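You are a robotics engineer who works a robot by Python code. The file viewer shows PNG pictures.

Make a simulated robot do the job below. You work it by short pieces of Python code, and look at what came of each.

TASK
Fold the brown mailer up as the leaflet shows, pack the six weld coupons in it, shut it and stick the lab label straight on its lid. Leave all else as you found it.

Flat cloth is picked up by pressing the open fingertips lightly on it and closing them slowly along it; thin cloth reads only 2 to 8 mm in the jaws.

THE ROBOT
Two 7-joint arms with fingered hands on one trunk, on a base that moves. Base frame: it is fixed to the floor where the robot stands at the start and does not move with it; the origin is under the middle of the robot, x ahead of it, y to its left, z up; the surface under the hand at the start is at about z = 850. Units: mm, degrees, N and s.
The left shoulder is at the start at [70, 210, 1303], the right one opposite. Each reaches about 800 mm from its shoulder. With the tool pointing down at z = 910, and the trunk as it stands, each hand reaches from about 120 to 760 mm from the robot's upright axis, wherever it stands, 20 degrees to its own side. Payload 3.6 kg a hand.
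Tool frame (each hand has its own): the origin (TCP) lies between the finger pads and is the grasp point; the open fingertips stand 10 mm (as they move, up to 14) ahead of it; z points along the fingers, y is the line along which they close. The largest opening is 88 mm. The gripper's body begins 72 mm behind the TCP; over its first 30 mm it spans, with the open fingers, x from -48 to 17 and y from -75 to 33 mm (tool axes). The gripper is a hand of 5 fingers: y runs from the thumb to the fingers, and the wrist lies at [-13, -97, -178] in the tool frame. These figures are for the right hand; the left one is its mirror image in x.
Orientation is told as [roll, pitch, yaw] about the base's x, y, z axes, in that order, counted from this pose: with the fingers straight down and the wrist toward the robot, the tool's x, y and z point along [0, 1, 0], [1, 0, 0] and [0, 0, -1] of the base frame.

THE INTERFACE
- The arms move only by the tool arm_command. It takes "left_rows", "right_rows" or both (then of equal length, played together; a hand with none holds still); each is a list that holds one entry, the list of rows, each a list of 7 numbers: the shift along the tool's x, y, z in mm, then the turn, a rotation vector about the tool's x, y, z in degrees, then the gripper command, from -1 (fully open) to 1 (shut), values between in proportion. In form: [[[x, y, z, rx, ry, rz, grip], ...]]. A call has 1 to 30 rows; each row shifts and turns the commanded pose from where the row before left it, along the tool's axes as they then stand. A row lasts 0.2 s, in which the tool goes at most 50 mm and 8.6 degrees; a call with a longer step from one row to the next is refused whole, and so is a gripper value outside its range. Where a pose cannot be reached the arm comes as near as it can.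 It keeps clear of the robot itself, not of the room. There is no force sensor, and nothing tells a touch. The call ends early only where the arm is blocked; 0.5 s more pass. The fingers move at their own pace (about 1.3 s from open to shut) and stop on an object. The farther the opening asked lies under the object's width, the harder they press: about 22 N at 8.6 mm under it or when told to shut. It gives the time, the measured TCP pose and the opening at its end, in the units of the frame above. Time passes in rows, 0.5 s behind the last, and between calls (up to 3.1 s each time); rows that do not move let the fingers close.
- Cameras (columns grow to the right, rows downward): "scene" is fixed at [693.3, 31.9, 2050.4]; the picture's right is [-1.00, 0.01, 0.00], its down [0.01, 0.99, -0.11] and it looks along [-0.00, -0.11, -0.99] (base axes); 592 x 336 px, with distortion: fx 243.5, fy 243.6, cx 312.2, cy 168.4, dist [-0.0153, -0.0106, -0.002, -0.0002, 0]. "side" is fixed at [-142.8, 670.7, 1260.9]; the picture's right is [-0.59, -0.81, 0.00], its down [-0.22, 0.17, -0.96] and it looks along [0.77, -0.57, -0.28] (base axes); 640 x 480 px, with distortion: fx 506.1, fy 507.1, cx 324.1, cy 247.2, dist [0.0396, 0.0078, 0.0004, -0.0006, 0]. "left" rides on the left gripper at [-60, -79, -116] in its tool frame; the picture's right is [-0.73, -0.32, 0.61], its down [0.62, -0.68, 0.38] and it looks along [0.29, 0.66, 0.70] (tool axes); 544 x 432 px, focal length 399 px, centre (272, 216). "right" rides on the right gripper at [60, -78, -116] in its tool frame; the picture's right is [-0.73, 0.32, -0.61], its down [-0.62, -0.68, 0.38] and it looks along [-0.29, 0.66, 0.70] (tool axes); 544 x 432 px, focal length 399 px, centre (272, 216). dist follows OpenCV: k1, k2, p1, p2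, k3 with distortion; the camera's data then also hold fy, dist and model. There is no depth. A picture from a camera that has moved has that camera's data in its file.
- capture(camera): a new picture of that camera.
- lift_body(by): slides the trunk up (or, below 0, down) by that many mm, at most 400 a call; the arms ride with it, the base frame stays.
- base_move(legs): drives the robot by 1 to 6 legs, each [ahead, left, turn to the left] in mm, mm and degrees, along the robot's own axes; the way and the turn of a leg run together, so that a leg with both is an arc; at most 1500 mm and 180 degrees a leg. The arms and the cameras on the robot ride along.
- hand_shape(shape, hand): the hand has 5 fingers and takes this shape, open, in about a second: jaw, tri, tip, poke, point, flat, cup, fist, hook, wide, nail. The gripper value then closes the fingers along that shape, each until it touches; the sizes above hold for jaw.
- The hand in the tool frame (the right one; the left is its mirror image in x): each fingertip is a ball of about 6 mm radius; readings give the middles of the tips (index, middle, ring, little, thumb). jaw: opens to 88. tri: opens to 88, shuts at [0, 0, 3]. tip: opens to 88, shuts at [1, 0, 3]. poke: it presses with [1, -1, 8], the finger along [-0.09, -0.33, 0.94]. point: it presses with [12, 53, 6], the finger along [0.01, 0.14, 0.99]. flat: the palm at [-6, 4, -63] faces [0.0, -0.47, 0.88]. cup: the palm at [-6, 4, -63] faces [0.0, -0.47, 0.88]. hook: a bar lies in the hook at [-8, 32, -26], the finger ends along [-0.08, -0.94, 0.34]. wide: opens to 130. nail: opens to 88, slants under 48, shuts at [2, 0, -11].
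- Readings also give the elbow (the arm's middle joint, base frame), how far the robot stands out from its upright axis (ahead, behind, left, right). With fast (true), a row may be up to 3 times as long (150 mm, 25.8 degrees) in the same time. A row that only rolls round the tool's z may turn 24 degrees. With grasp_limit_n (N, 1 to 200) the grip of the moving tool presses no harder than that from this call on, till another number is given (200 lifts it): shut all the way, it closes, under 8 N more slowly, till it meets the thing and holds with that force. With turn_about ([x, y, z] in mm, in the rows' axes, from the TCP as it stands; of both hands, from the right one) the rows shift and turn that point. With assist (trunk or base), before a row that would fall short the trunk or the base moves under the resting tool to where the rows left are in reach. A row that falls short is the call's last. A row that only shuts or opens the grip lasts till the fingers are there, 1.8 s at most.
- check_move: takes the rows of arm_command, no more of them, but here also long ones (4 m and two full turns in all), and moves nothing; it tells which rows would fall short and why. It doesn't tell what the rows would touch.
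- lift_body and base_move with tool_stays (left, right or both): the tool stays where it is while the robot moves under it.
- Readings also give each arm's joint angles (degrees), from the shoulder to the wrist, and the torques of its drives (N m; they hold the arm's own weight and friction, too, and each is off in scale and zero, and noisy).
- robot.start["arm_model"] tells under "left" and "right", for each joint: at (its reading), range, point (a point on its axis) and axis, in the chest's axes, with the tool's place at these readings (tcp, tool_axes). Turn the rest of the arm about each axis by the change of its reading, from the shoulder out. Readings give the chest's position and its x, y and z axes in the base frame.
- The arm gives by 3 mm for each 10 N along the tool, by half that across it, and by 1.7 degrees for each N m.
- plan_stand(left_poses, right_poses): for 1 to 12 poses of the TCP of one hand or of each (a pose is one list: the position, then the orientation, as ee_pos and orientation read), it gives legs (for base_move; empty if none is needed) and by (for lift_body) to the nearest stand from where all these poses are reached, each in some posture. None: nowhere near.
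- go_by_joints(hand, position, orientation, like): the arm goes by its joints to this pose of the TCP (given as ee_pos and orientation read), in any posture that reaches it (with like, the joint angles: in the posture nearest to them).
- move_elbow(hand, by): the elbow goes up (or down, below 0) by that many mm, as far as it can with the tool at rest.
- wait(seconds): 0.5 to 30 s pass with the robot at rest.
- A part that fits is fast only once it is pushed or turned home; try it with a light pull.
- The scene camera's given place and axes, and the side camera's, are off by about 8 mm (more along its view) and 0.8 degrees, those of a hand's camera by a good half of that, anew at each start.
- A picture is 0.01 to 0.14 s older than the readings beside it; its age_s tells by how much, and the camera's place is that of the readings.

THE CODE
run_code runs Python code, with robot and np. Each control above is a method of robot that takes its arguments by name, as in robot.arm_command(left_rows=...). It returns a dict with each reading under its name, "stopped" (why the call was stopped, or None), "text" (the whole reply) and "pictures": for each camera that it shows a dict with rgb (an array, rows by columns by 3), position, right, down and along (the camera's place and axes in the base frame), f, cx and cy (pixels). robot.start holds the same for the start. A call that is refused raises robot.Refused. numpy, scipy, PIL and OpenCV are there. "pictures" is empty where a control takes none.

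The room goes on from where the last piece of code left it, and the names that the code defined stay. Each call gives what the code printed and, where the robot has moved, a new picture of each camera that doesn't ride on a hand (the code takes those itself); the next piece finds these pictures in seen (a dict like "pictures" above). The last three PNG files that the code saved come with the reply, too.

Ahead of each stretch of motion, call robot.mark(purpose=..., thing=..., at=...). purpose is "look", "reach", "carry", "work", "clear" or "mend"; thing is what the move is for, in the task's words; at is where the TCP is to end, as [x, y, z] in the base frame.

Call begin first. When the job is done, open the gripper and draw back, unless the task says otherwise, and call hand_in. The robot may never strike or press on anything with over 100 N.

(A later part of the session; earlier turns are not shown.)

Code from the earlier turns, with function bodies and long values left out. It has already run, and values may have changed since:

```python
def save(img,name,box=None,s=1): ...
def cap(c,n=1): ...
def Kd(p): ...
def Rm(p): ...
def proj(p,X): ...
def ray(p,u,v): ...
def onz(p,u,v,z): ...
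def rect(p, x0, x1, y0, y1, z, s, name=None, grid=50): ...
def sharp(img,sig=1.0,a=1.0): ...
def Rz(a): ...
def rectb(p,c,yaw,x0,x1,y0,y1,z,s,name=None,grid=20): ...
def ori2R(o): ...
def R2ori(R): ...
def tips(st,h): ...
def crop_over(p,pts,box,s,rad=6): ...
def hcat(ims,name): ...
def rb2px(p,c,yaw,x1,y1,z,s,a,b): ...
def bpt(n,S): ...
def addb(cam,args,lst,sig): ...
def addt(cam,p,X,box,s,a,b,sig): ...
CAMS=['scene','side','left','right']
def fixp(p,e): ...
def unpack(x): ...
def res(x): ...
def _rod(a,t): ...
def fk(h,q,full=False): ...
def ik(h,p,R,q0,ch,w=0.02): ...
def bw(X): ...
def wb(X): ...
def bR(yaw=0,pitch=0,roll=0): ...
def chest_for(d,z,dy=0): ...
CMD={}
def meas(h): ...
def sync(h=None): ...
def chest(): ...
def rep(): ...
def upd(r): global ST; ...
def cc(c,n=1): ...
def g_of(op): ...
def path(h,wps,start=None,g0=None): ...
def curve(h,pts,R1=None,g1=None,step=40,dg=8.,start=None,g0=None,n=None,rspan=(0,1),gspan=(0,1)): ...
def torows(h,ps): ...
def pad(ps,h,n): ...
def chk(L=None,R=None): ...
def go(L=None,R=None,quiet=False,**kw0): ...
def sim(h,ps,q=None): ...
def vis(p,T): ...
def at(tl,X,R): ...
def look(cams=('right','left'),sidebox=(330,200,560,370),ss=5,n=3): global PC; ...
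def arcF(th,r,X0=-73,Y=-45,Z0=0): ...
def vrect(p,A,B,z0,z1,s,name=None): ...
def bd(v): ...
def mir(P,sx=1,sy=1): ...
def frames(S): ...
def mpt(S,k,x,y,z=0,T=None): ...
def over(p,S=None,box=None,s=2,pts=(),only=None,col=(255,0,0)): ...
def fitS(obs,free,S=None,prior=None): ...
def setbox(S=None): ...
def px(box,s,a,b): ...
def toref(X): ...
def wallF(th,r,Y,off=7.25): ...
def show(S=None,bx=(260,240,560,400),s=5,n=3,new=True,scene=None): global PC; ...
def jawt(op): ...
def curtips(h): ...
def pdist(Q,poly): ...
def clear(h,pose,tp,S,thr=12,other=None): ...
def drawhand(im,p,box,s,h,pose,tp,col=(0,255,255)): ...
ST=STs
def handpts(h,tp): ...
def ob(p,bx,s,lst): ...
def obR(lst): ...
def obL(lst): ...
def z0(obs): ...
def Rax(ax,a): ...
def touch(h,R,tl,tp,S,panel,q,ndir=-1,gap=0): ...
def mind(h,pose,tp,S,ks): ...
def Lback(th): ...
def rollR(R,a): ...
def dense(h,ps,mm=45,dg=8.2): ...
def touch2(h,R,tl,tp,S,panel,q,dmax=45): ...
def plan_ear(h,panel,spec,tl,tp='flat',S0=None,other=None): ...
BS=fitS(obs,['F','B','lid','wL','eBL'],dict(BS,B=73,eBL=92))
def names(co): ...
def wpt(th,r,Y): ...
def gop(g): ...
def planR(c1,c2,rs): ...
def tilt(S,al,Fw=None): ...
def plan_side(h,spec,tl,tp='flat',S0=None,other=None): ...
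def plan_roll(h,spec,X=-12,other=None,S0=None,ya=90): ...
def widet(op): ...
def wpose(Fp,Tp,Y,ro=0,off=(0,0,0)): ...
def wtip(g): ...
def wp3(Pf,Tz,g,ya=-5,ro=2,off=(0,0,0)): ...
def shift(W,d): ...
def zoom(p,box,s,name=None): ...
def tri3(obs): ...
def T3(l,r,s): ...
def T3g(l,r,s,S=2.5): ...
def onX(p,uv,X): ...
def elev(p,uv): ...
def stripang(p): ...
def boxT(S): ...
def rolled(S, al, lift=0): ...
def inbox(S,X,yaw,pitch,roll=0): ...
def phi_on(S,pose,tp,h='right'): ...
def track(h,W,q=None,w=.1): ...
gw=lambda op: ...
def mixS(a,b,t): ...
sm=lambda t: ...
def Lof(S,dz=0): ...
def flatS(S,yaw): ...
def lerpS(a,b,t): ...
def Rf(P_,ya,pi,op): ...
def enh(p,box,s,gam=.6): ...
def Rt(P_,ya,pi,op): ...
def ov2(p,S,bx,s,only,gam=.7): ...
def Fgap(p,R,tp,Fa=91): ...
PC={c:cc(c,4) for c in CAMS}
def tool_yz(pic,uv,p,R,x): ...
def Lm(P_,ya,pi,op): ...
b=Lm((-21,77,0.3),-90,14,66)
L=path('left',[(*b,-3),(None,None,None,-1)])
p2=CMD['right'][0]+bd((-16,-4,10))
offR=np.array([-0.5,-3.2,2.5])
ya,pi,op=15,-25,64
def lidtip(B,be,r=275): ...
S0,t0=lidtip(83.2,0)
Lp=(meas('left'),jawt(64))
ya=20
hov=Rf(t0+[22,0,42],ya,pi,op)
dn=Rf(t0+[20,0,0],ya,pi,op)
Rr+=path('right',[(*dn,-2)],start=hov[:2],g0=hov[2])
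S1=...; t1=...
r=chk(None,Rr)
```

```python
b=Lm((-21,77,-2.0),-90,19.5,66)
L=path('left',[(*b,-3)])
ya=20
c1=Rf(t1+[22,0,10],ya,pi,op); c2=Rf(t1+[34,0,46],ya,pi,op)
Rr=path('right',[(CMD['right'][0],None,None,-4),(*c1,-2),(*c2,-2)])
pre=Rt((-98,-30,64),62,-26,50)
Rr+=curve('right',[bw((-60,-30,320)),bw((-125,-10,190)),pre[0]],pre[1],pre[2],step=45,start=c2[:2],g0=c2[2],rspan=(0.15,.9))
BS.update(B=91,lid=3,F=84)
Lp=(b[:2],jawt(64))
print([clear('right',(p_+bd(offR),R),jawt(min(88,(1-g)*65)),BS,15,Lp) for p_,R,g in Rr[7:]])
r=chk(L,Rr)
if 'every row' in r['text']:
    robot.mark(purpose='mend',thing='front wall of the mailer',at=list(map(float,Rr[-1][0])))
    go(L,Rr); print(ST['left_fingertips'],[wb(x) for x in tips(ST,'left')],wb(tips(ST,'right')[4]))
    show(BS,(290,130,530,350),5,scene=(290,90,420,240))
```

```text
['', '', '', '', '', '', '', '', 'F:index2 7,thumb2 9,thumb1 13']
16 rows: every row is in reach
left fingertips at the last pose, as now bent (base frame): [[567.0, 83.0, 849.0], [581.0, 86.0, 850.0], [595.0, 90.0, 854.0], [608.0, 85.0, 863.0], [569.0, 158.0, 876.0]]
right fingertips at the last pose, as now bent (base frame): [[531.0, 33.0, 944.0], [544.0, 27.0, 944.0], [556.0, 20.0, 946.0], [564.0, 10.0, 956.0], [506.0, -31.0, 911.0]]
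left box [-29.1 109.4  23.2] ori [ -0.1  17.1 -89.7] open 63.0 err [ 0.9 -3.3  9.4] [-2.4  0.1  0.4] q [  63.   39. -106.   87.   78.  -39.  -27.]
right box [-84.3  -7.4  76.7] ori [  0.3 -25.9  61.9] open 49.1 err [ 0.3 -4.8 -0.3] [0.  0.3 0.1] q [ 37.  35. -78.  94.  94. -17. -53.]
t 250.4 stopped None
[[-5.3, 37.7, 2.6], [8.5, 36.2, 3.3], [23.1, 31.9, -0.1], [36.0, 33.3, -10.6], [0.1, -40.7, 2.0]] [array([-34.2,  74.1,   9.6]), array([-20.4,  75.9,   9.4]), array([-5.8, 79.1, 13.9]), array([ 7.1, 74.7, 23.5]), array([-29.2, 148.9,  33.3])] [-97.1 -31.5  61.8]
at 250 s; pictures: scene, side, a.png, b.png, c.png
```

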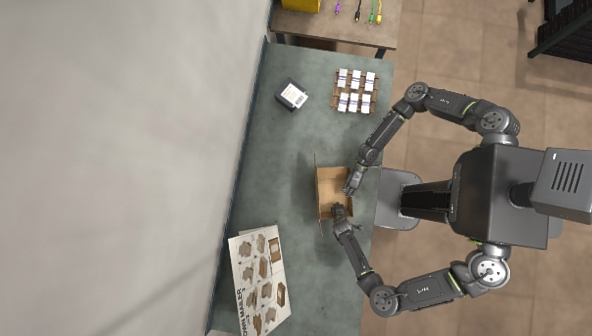

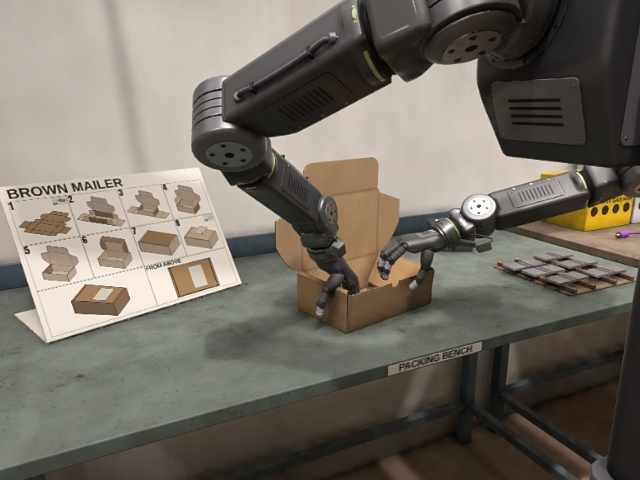

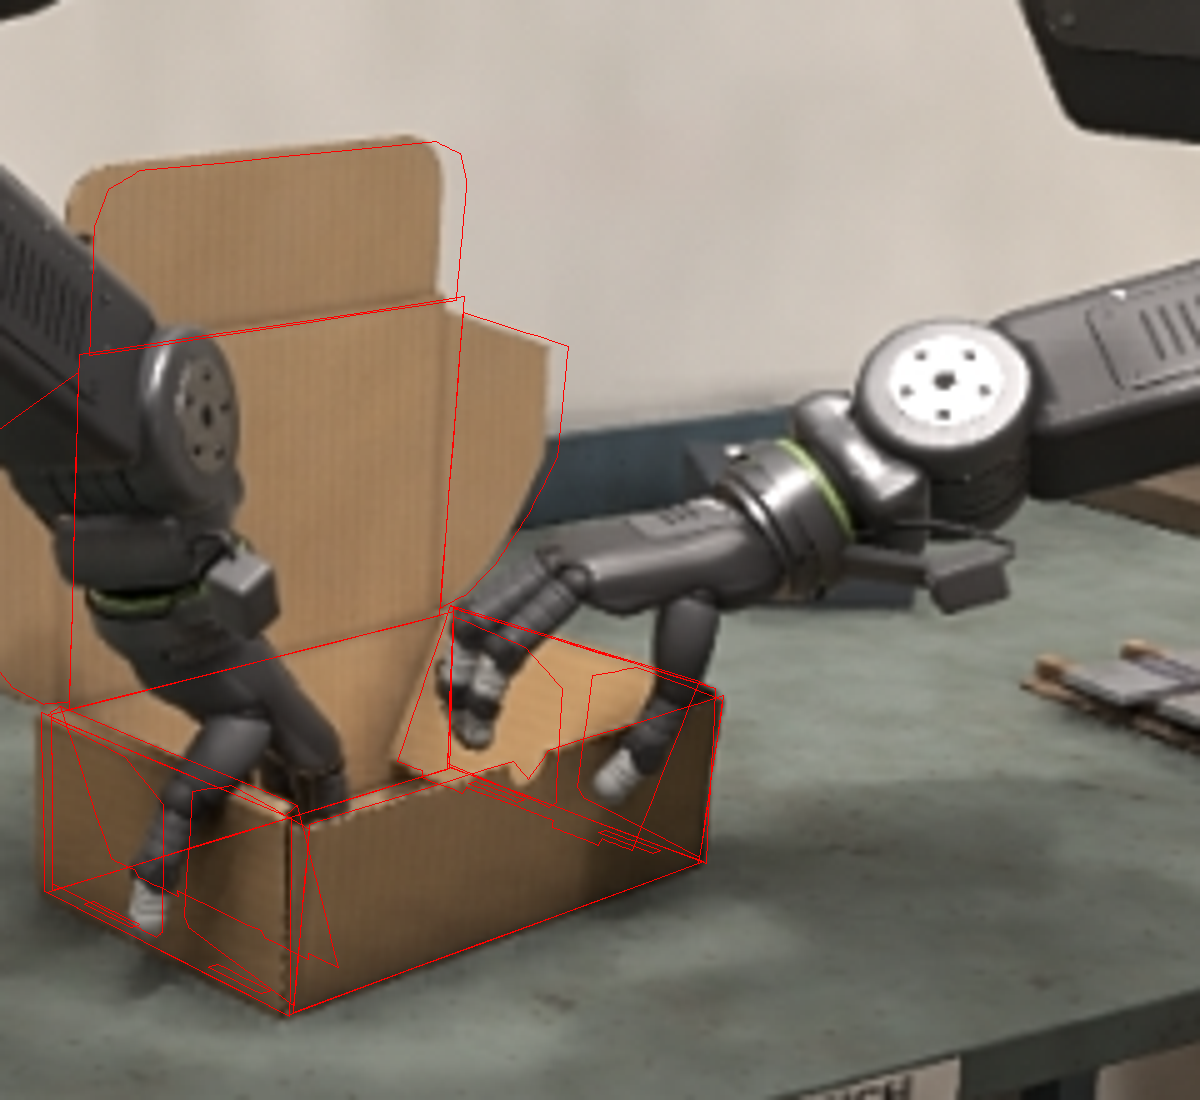

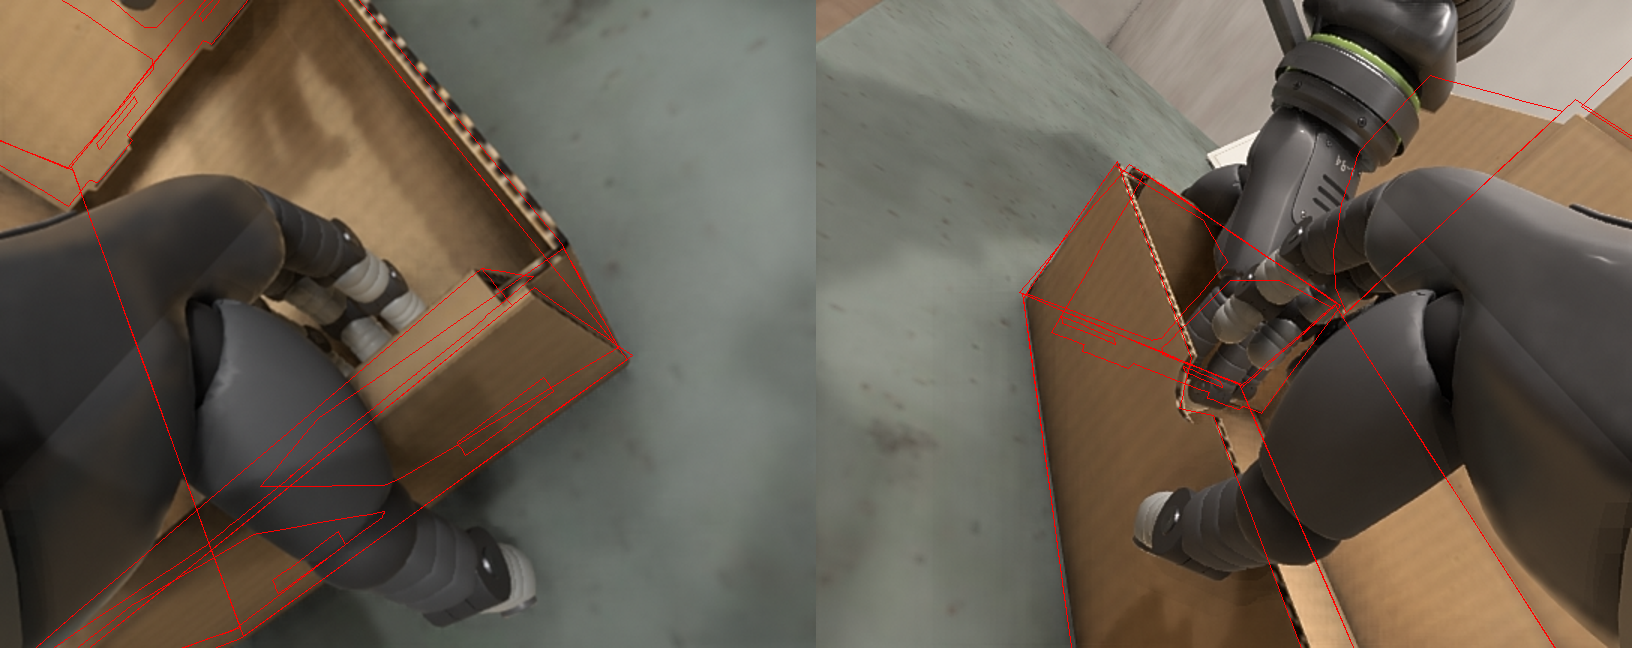

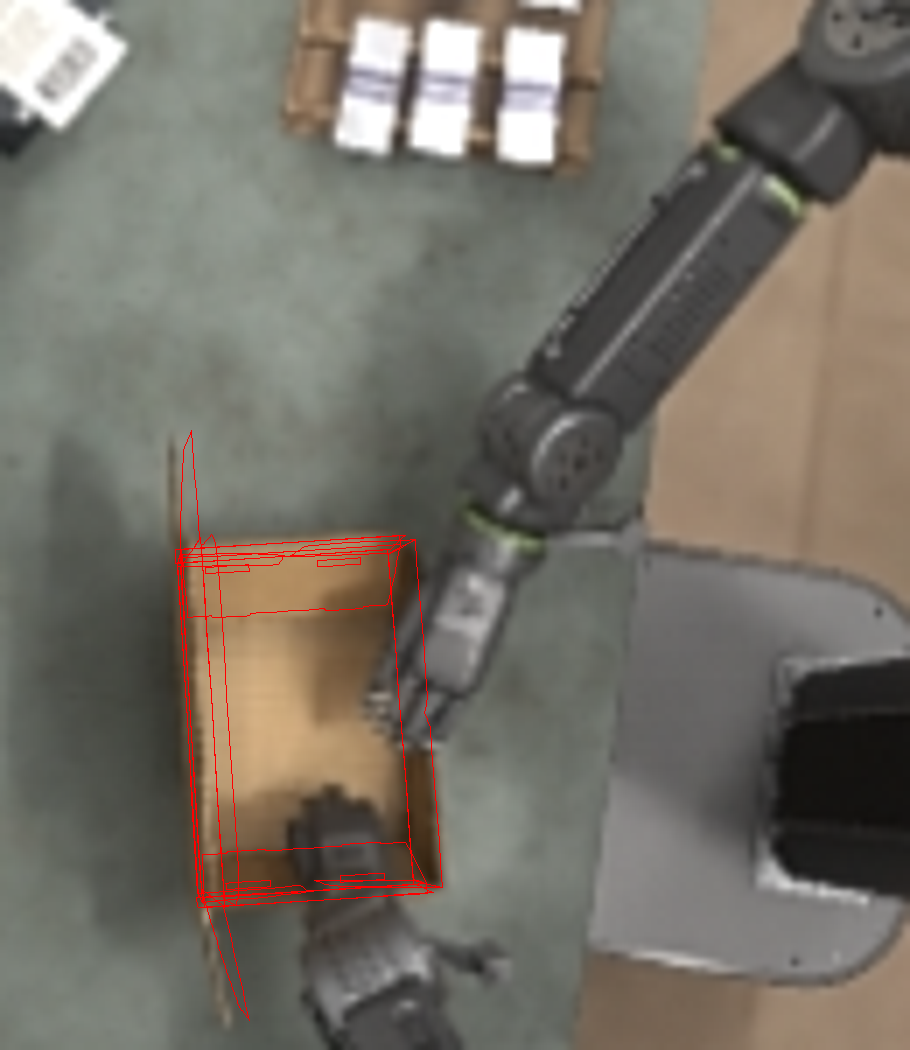

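```python
p0=CMD['right'][0]
Rr=path('right',[(p0+bd((7,0,2)),None,None,-1),(p0+bd((16.5,0,2.5)),None,None,-8),(None,None,None,-1)])
r=chk(None,Rr)
if 'every row' in r['text']:
    robot.mark(purpose='mend',thing='front wall of the mailer',at=list(map(float,Rr[-1][0])))
    go(None,Rr); print(wb(tips(ST,'right')[4]),ST['right_fingertips'])
    BS.update(F=91,B=89.5,lid=1)
    show(BS,(290,130,530,350),5,scene=(290,90,420,240))
```

```text
10 rows: every row is in reach
right fingertips at the last pose, as now bent (base frame): [[544.0, 27.0, 943.0], [557.0, 22.0, 943.0], [569.0, 15.0, 946.0], [580.0, 7.0, 957.0], [525.0, -25.0, 917.0]]
left box [-29.2 109.4  23.2] ori [  0.   17.1 -89.7] open 63.0 err [ 0.8 -3.3  9.4] [-2.4 -0.   0.3] q [  63.   39. -106.   87.   78.  -39.  -27.]
right box [-70.3  -6.2  81.8] ori [  0.4 -25.8  61.8] open 51.9 err [-2.2 -3.6  2.3] [-0.   0.4  0. ] q [ 38.  34. -77.  92.  95. -19. -54.]
t 252.8 stopped None
[-84.3 -31.1  65.2] [[4.8, 30.4, 3.3], [-8.6, 31.5, 2.6], [-22.8, 30.8, -0.4], [-35.7, 33.6, -12.1], [0.5, -33.0, 2.5]]
at 253 s; pictures: scene, side, a.png, b.png, c.png
```

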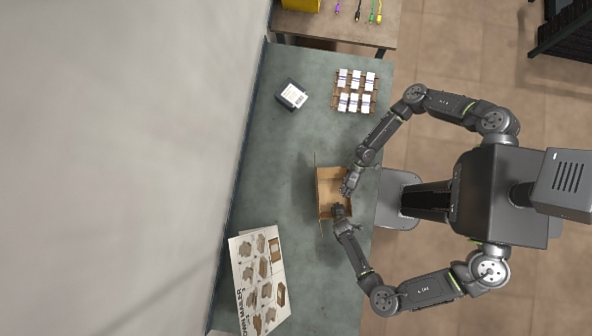

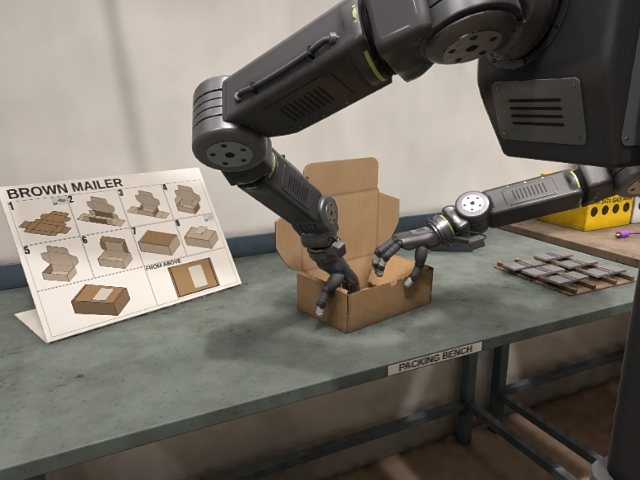

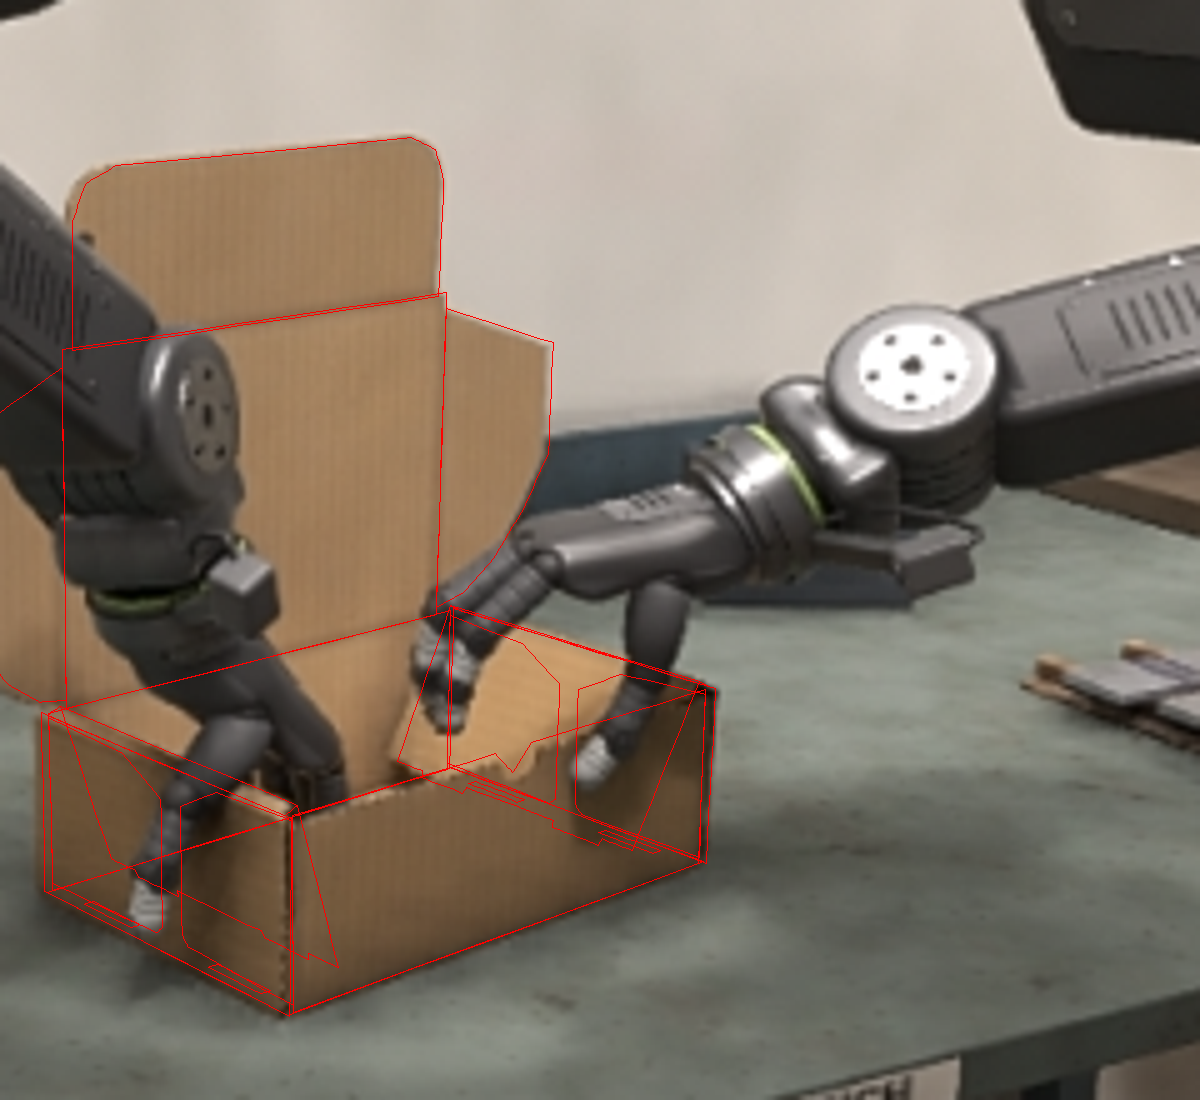

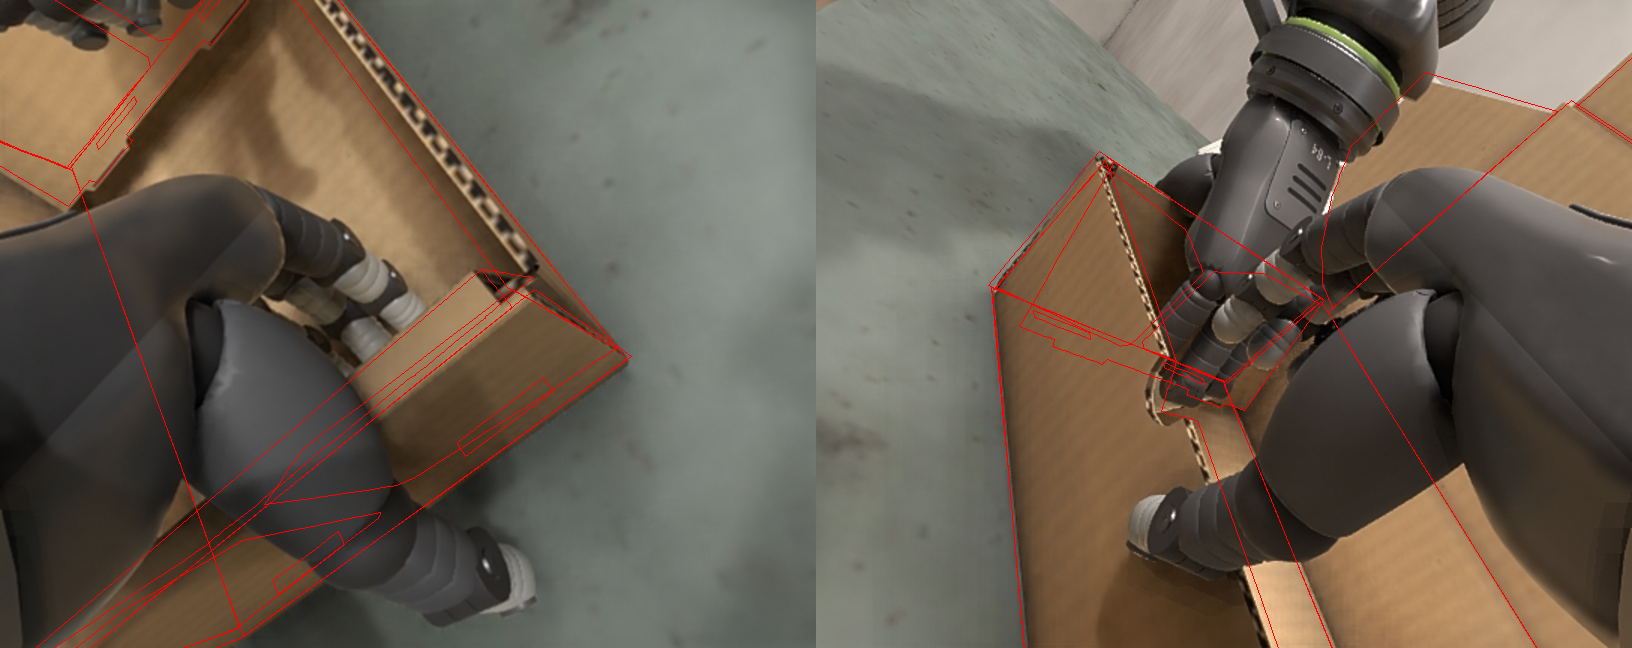

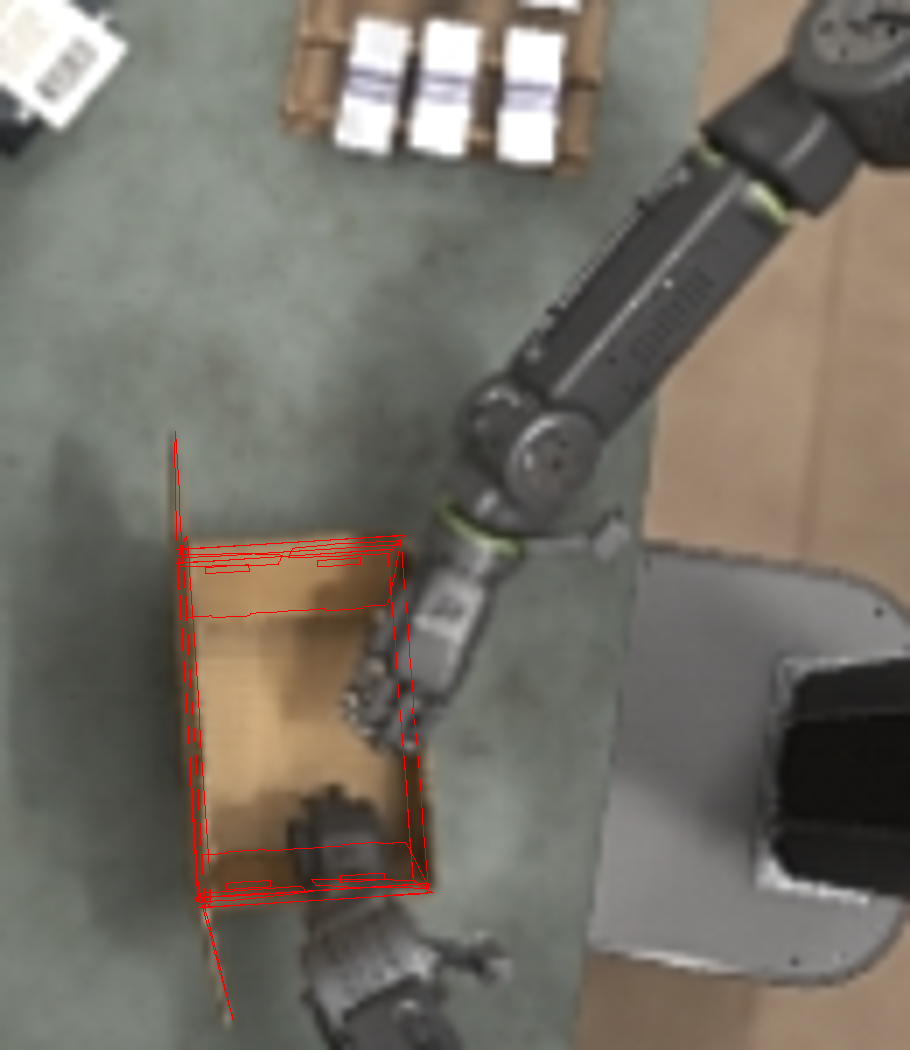

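```python
offR=np.array([-0.5,-3.8,2.0])
def Rc(P_,ya,pi,op): return bw(np.array(P_,float)-offR),bR(ya,pi),gw(op)
p0=CMD['right'][0]
Rr=path('right',[(p0+bd((4,0,0)),None,None,-5),(p0+bd((-6,-3,10)),None,None,-1)])
hov=Rc((-14,-102,84),90,0,72); low=Rc((-14,-104,27),90,0,72); cl=Rc((-14,-114.5,25),90,-1,7)
Rr+=curve('right',[bw((-75,-25,135)),bw((-20,-95,135)),hov[0]],hov[1],hov[2],step=30,start=Rr[-1][:2],g0=Rr[-1][2],rspan=(0,.85))
n1=len(Rr)
Rr+=path('right',[(*low,-3),(*cl,-7),(None,None,None,-1)],start=hov[:2],g0=hov[2])
for k,(p_,R,g) in enumerate(Rr[4:n1+5]): print(k+4,wb(p_),clear('right',(p_+bd(offR),R),jawt((1-g)*65),BS,9,Lp))
r=chk(None,Rr); print([(t[0],t[2]) for t in track('right',Rr)][::4])
```

```text
4 [-64.1  -2.6  79.5] F:thumb2 -4,thumb1 1
5 [-74.1  -5.6  89.5] F:thumb2 6
6 [-70.3 -19.2 108.6] 
7 [-60.  -37.9 119.7] 
8 [-46.7 -57.8 122.7] 
9 [-32.6 -76.7 117.8] 
10 [-20.2 -91.7 103.9] 
11 [-13.5 -98.2  82. ] 
12 [-13.5 -98.9  63. ] 
13 [-13.5 -99.5  44. ] 
14 [ -13.5 -100.2   25. ] oR:thumb0 7 | sR:thumb0 7,palm 8 | iR:palm 8
15 [ -13.5 -101.7   24.7] oR:thumb0 8 | sR:palm 7,thumb0 8 | iR:index2 5,middle2 5,ring2 6
16 [ -13.5 -103.2   24.4] oR:thumb0 8 | sR:palm 6,thumb0 8 | iR:index2 -1,middle2 -1,ring2 1
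23 rows: every row is in reach
right fingertips at the last pose, as now bent (base frame): [[589.0, -76.0, 872.0], [603.0, -74.0, 872.0], [617.0, -74.0, 875.0], [630.0, -70.0, 886.0], [596.0, -139.0, 871.0]]
[(array([ 37.,  32., -76.,  90.,  97., -19., -57.]), 54), (array([ 36.,  32., -74.,  89.,  96., -20., -58.]), 55), (array([ 52.,  33., -77.,  87.,  97., -46., -58.]), 35), (array([ 56.,  21., -81.,  59., 103., -59., -80.]), 22), (array([ 53.,  17., -81.,  49., 105., -58., -88.]), 23), (array([ 53.,  17., -80.,  48., 107., -58., -90.]), 23)]
at 253 s; pictures: scene, side
```

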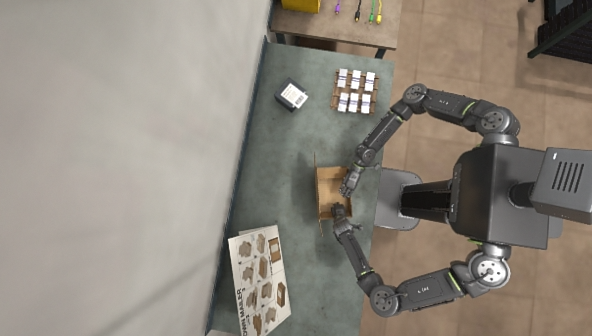

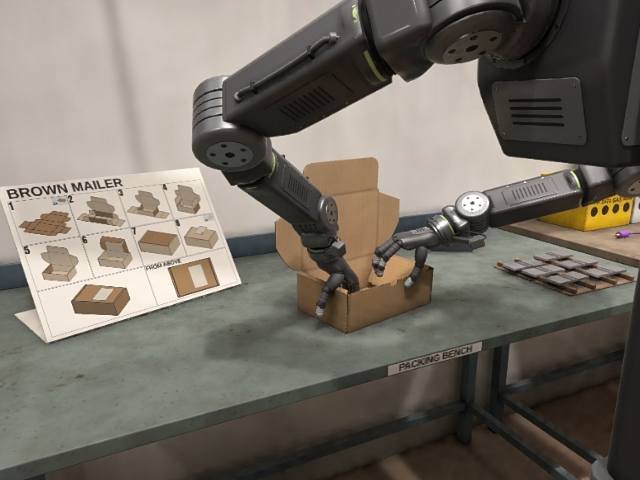

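```python
robot.mark(purpose='mend',thing='right side wall of the mailer',at=list(map(float,cl[0])))
go(None,Rr[:n1+3])
show(BS,(290,130,530,350),5,scene=(290,90,420,240))
```

```text
left box [-29.  109.3  23.2] ori [  0.   17.1 -89.7] open 63.0 err [ 1.  -3.4  9.4] [-2.4 -0.   0.3] q [  64.   39. -106.   87.   78.  -40.  -26.]
right box [ -14.9 -103.3   27.1] ori [ 0.5 -0.3 90.2] open 70.5 err [-1.4 -3.1  2.1] [0.3 0.5 0.2] q [ 53.  18. -80.  51. 104. -58. -86.]
t 256.3 stopped None
at 256 s; pictures: scene, side, a.png, b.png, c.png
```

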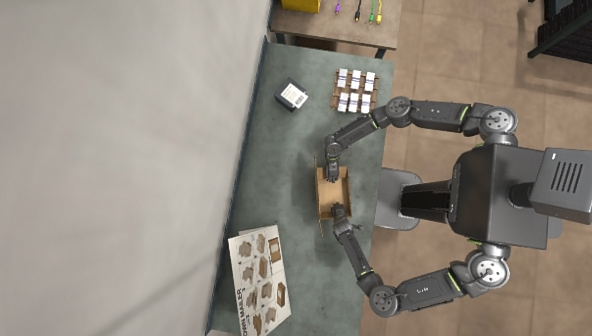

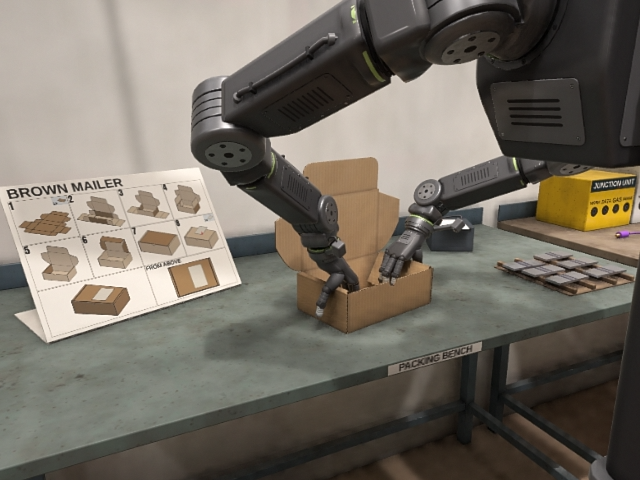

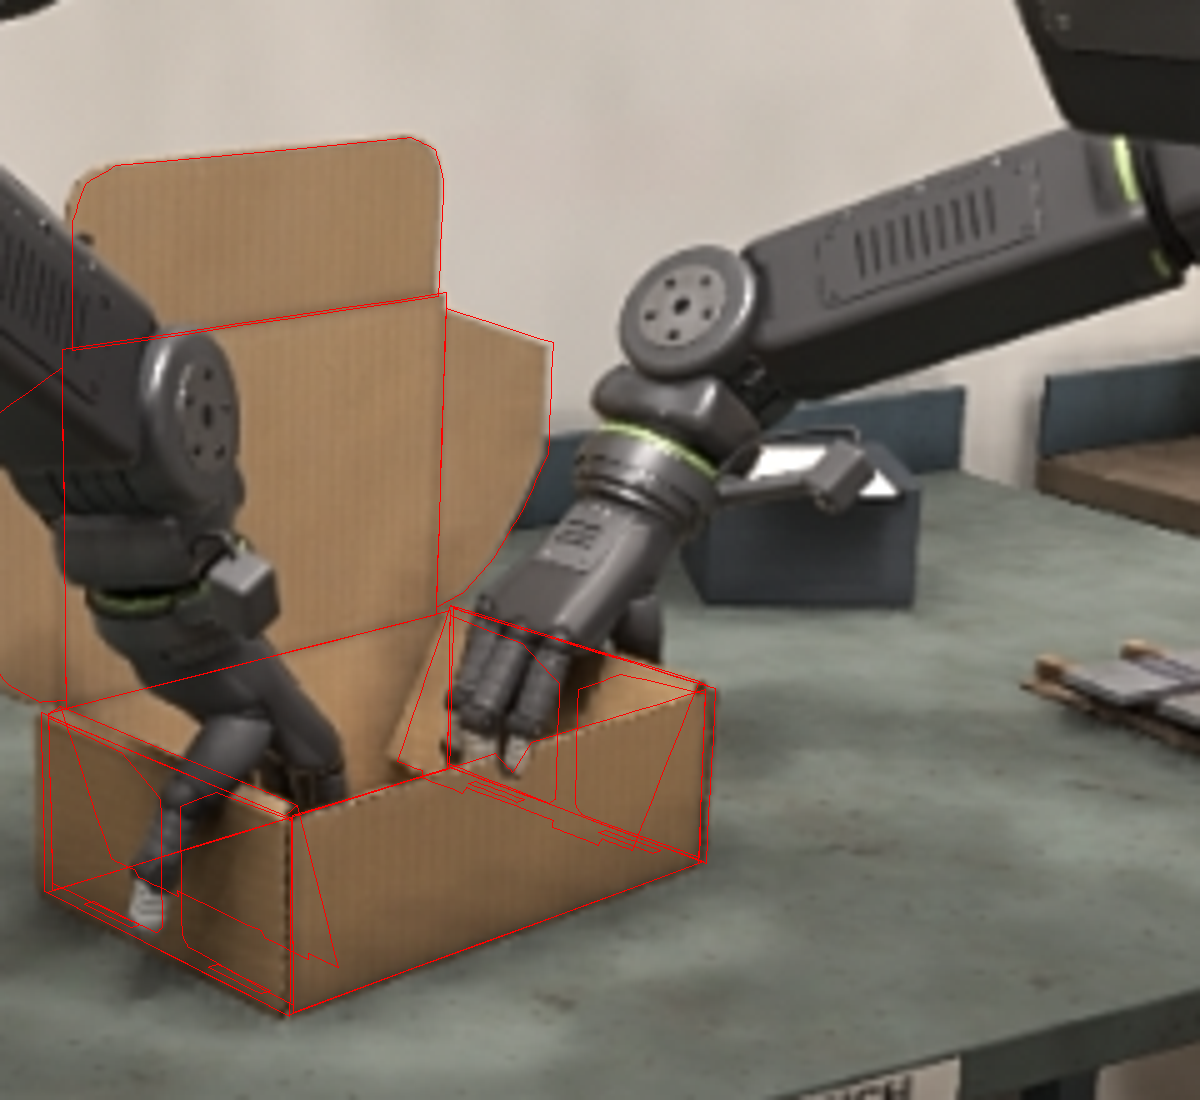

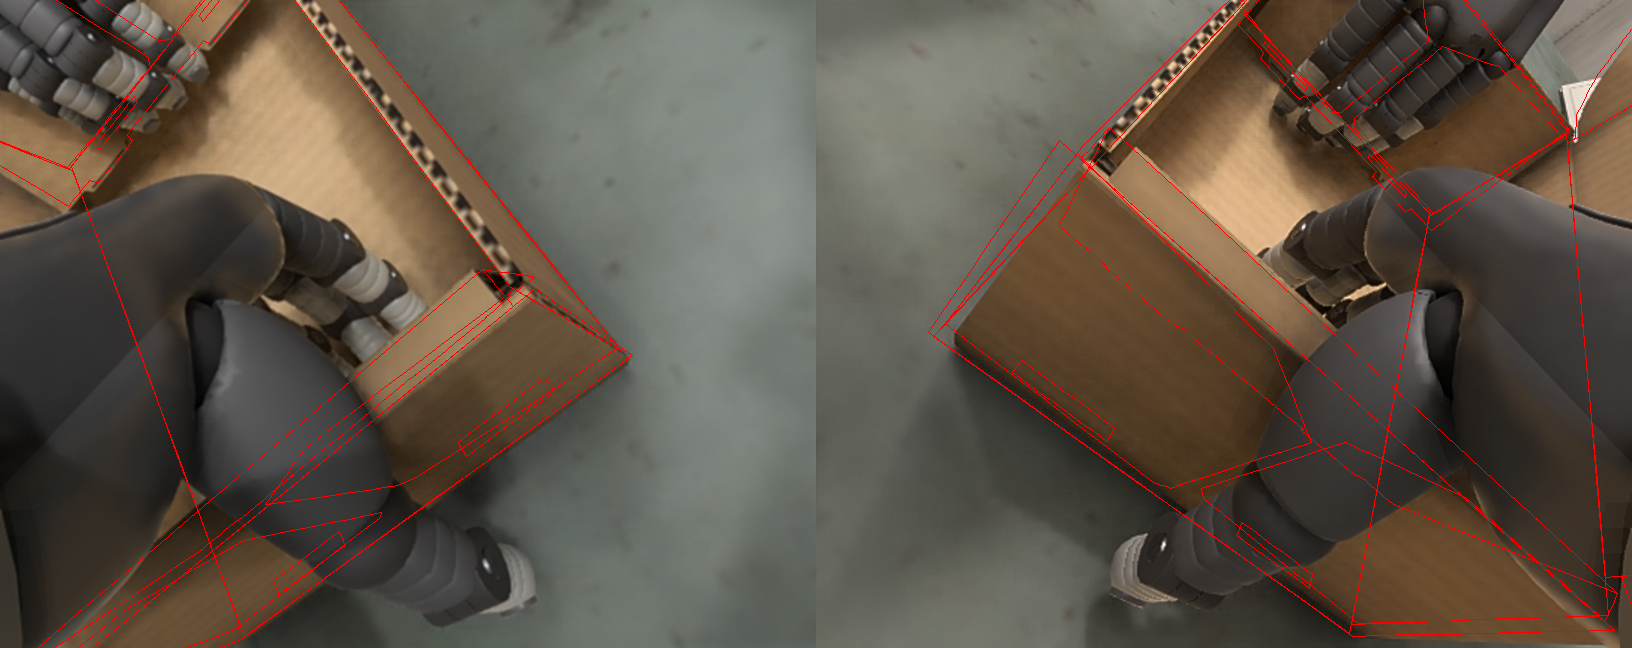

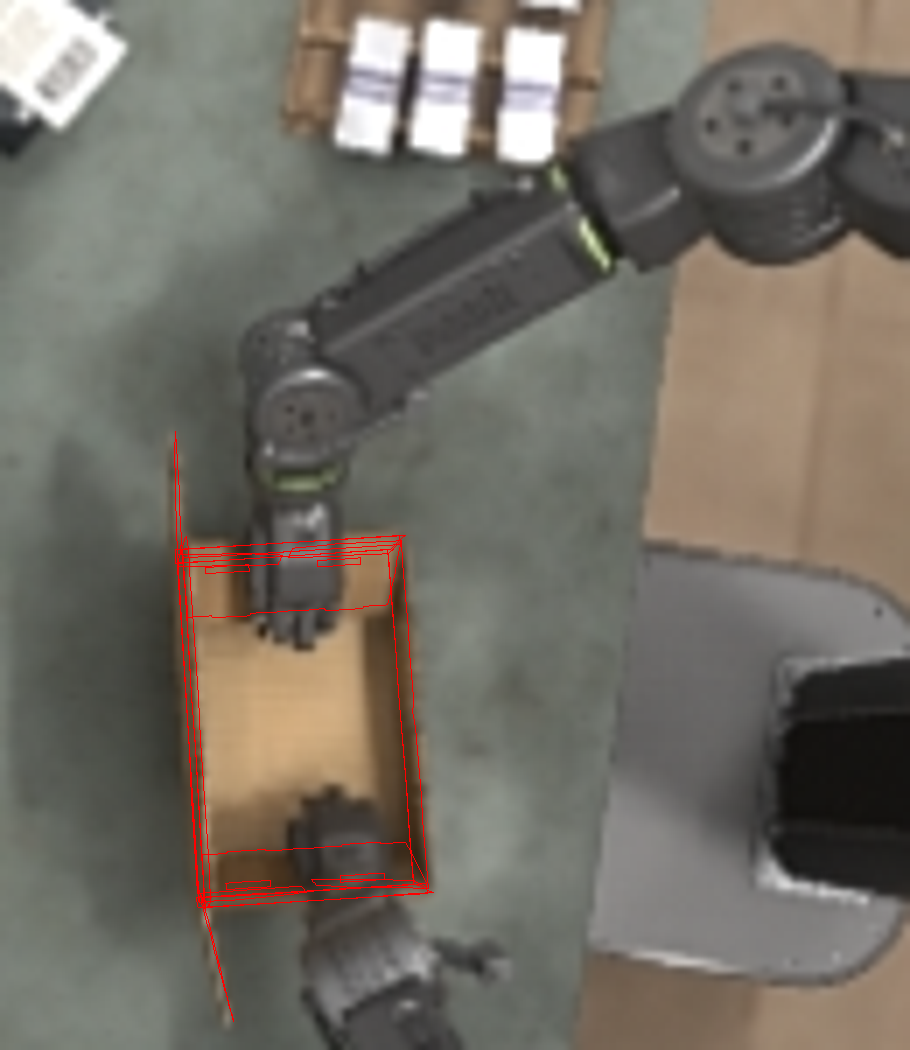

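```python
PC['right']=cc('right',6); PC['left']=cc('left',6)
o=obR([('oR',(-77,-118,-1.25),955,343),('oR',(-77,-196,0),1084,163),('oR',(0,-118,-1.25),1240,560)][:2])
SR=fitS(z0(o),['x','y'],dict(BS))
print((np.array([SR['x']-BS['x'],SR['y']-BS['y'],0])@Rz(BS['yaw'])).round(1))
hcat([enh(PC['right'],(160,85,240,145),10,.7),ov2(PC['right'],SR,(160,85,240,145),10,['oR','sR','F'])],'a.png')
ov2(PC['right'],SR,(60,60,400,400),3,['oR','sR','F']).save('b.png')
def sgauge(h,S,vals=(60,70,80,90,100)):
    s_='L' if h=='left' else 'R'; sg=1 if h=='left' else -1
    for v in vals:
        T=dict(S); T['s'+s_]=v
        a,b,c=[proj(PC[h],mpt(T,*q)) for q in (('s'+s_,-73,196*sg,-1.25),('s'+s_,-73,203*sg,-1.25),('o'+s_,-77,196*sg,-1.25))]
        print(v,(b-a).round(1),(b-c).round(1))
sgauge('right',SR)
```

```text
{'x': np.float64(64.5), 'y': np.float64(34.9)} res [-7.4  2.7  2.  -1.2]
[4.8 0.6 0. ]
60 [ 18.8 -21.8] [ 36.  -13.7]
70 [ 17.4 -20.1] [ 35.1 -12.6]
80 [ 15.4 -17.7] [ 33.7 -10.9]
90 [ 13.1 -15. ] [31.9 -8.7]
100 [ 10.4 -11.8] [29.6 -6. ]
at 256 s; pictures: a.png, b.png
```

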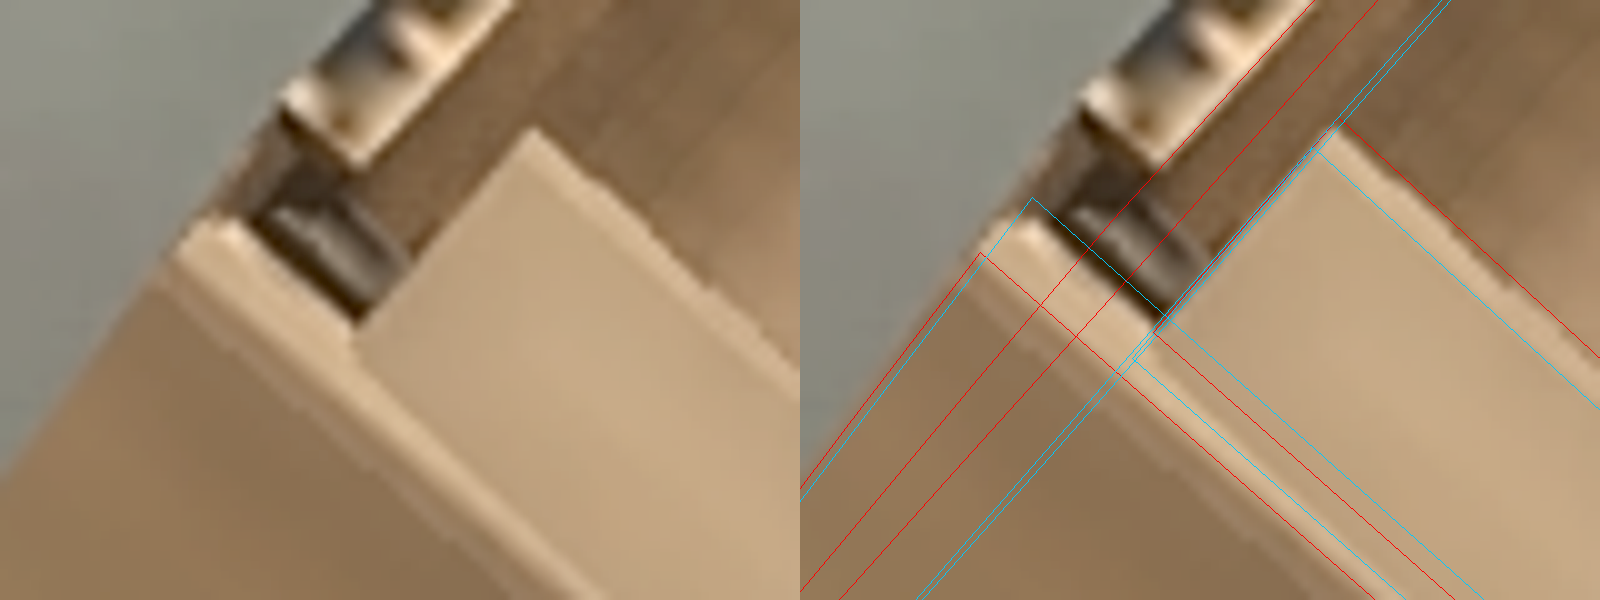

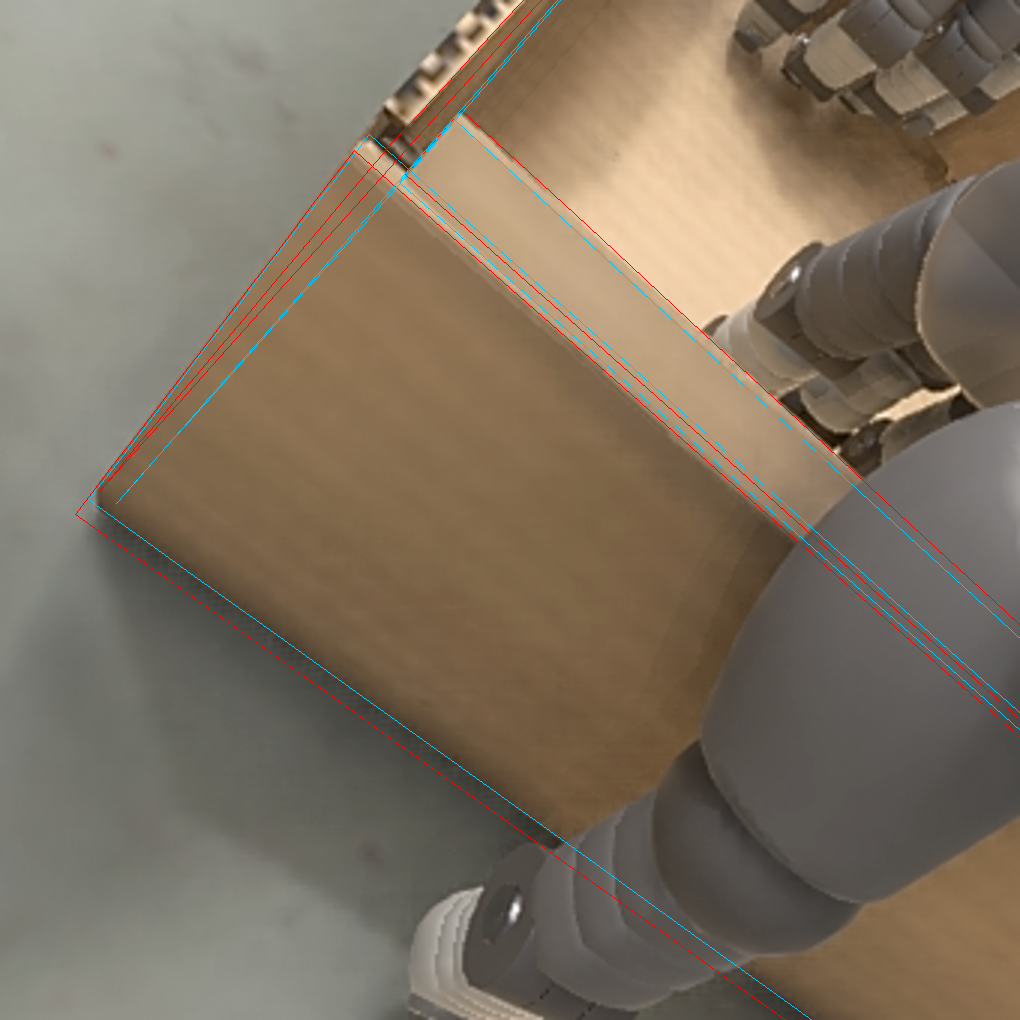

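```python
offR=np.array([-1.2,-3.2,2.0])
cl=Rc((-14,-113.3,25),90,-1,8)
Rr=path('right',[(*cl,-7),(None,None,None,-1)])
r=chk(None,Rr)
if 'every row' in r['text']:
    robot.mark(purpose='work',thing='right side wall of the mailer',at=list(map(float,cl[0])))
    go(None,Rr); print(ST['right_fingertips'],[wb(x) for x in tips(ST,'right')])
    PC={c:cc(c,6) for c in CAMS}
    enh(PC['left'],(0,0,200,150),7,.6).save('a.png')
    enh(PC['right'],(60,0,400,400),3,.7).save('b.png')
    zoom(PC['side'],(290,150,470,350),6,'c.png')
    sgauge('right',SR)
```

```text
8 rows: every row is in reach
right fingertips at the last pose, as now bent (base frame): [[589.0, -63.0, 873.0], [603.0, -63.0, 872.0], [617.0, -62.0, 875.0], [629.0, -64.0, 887.0], [598.0, -148.0, 872.0]]
left box [-29.1 109.1  23.2] ori [  0.   17.1 -89.7] open 63.0 err [ 0.9 -3.6  9.4] [-2.4 -0.   0.3] q [  64.   39. -106.   87.   78.  -39.  -26.]
right box [ -13.  -113.5   23.3] ori [ 0.3 -1.2 90. ] open 15.7 err [-0.2 -3.4  0.3] [0.2 0.3 0. ] q [ 53.  18. -79.  49. 105. -60. -90.]
t 258.5 stopped None
[[4.4, 11.1, 2.4], [-9.7, 12.0, 2.3], [-23.6, 11.7, 2.2], [-35.6, 11.7, -10.1], [0.4, -6.8, 0.6]] [array([ -17.5, -102.4,   21.2]), array([  -3.4, -101.5,   21.2]), array([  10.5, -101.8,   21.2]), array([  22.6, -102. ,   33.5]), array([ -13.4, -120.3,   22.6])]
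60 [ 17.4 -20. ] [ 33.6 -11.9]
70 [ 15.7 -17.8] [ 32.4 -10.3]
80 [ 13.5 -15.2] [30.7 -8.1]
90 [ 10.9 -12.1] [28.5 -5.5]
100 [ 8.1 -8.7] [26.  -2.4]
at 259 s; pictures: scene, side, a.png, b.png, c.png
```

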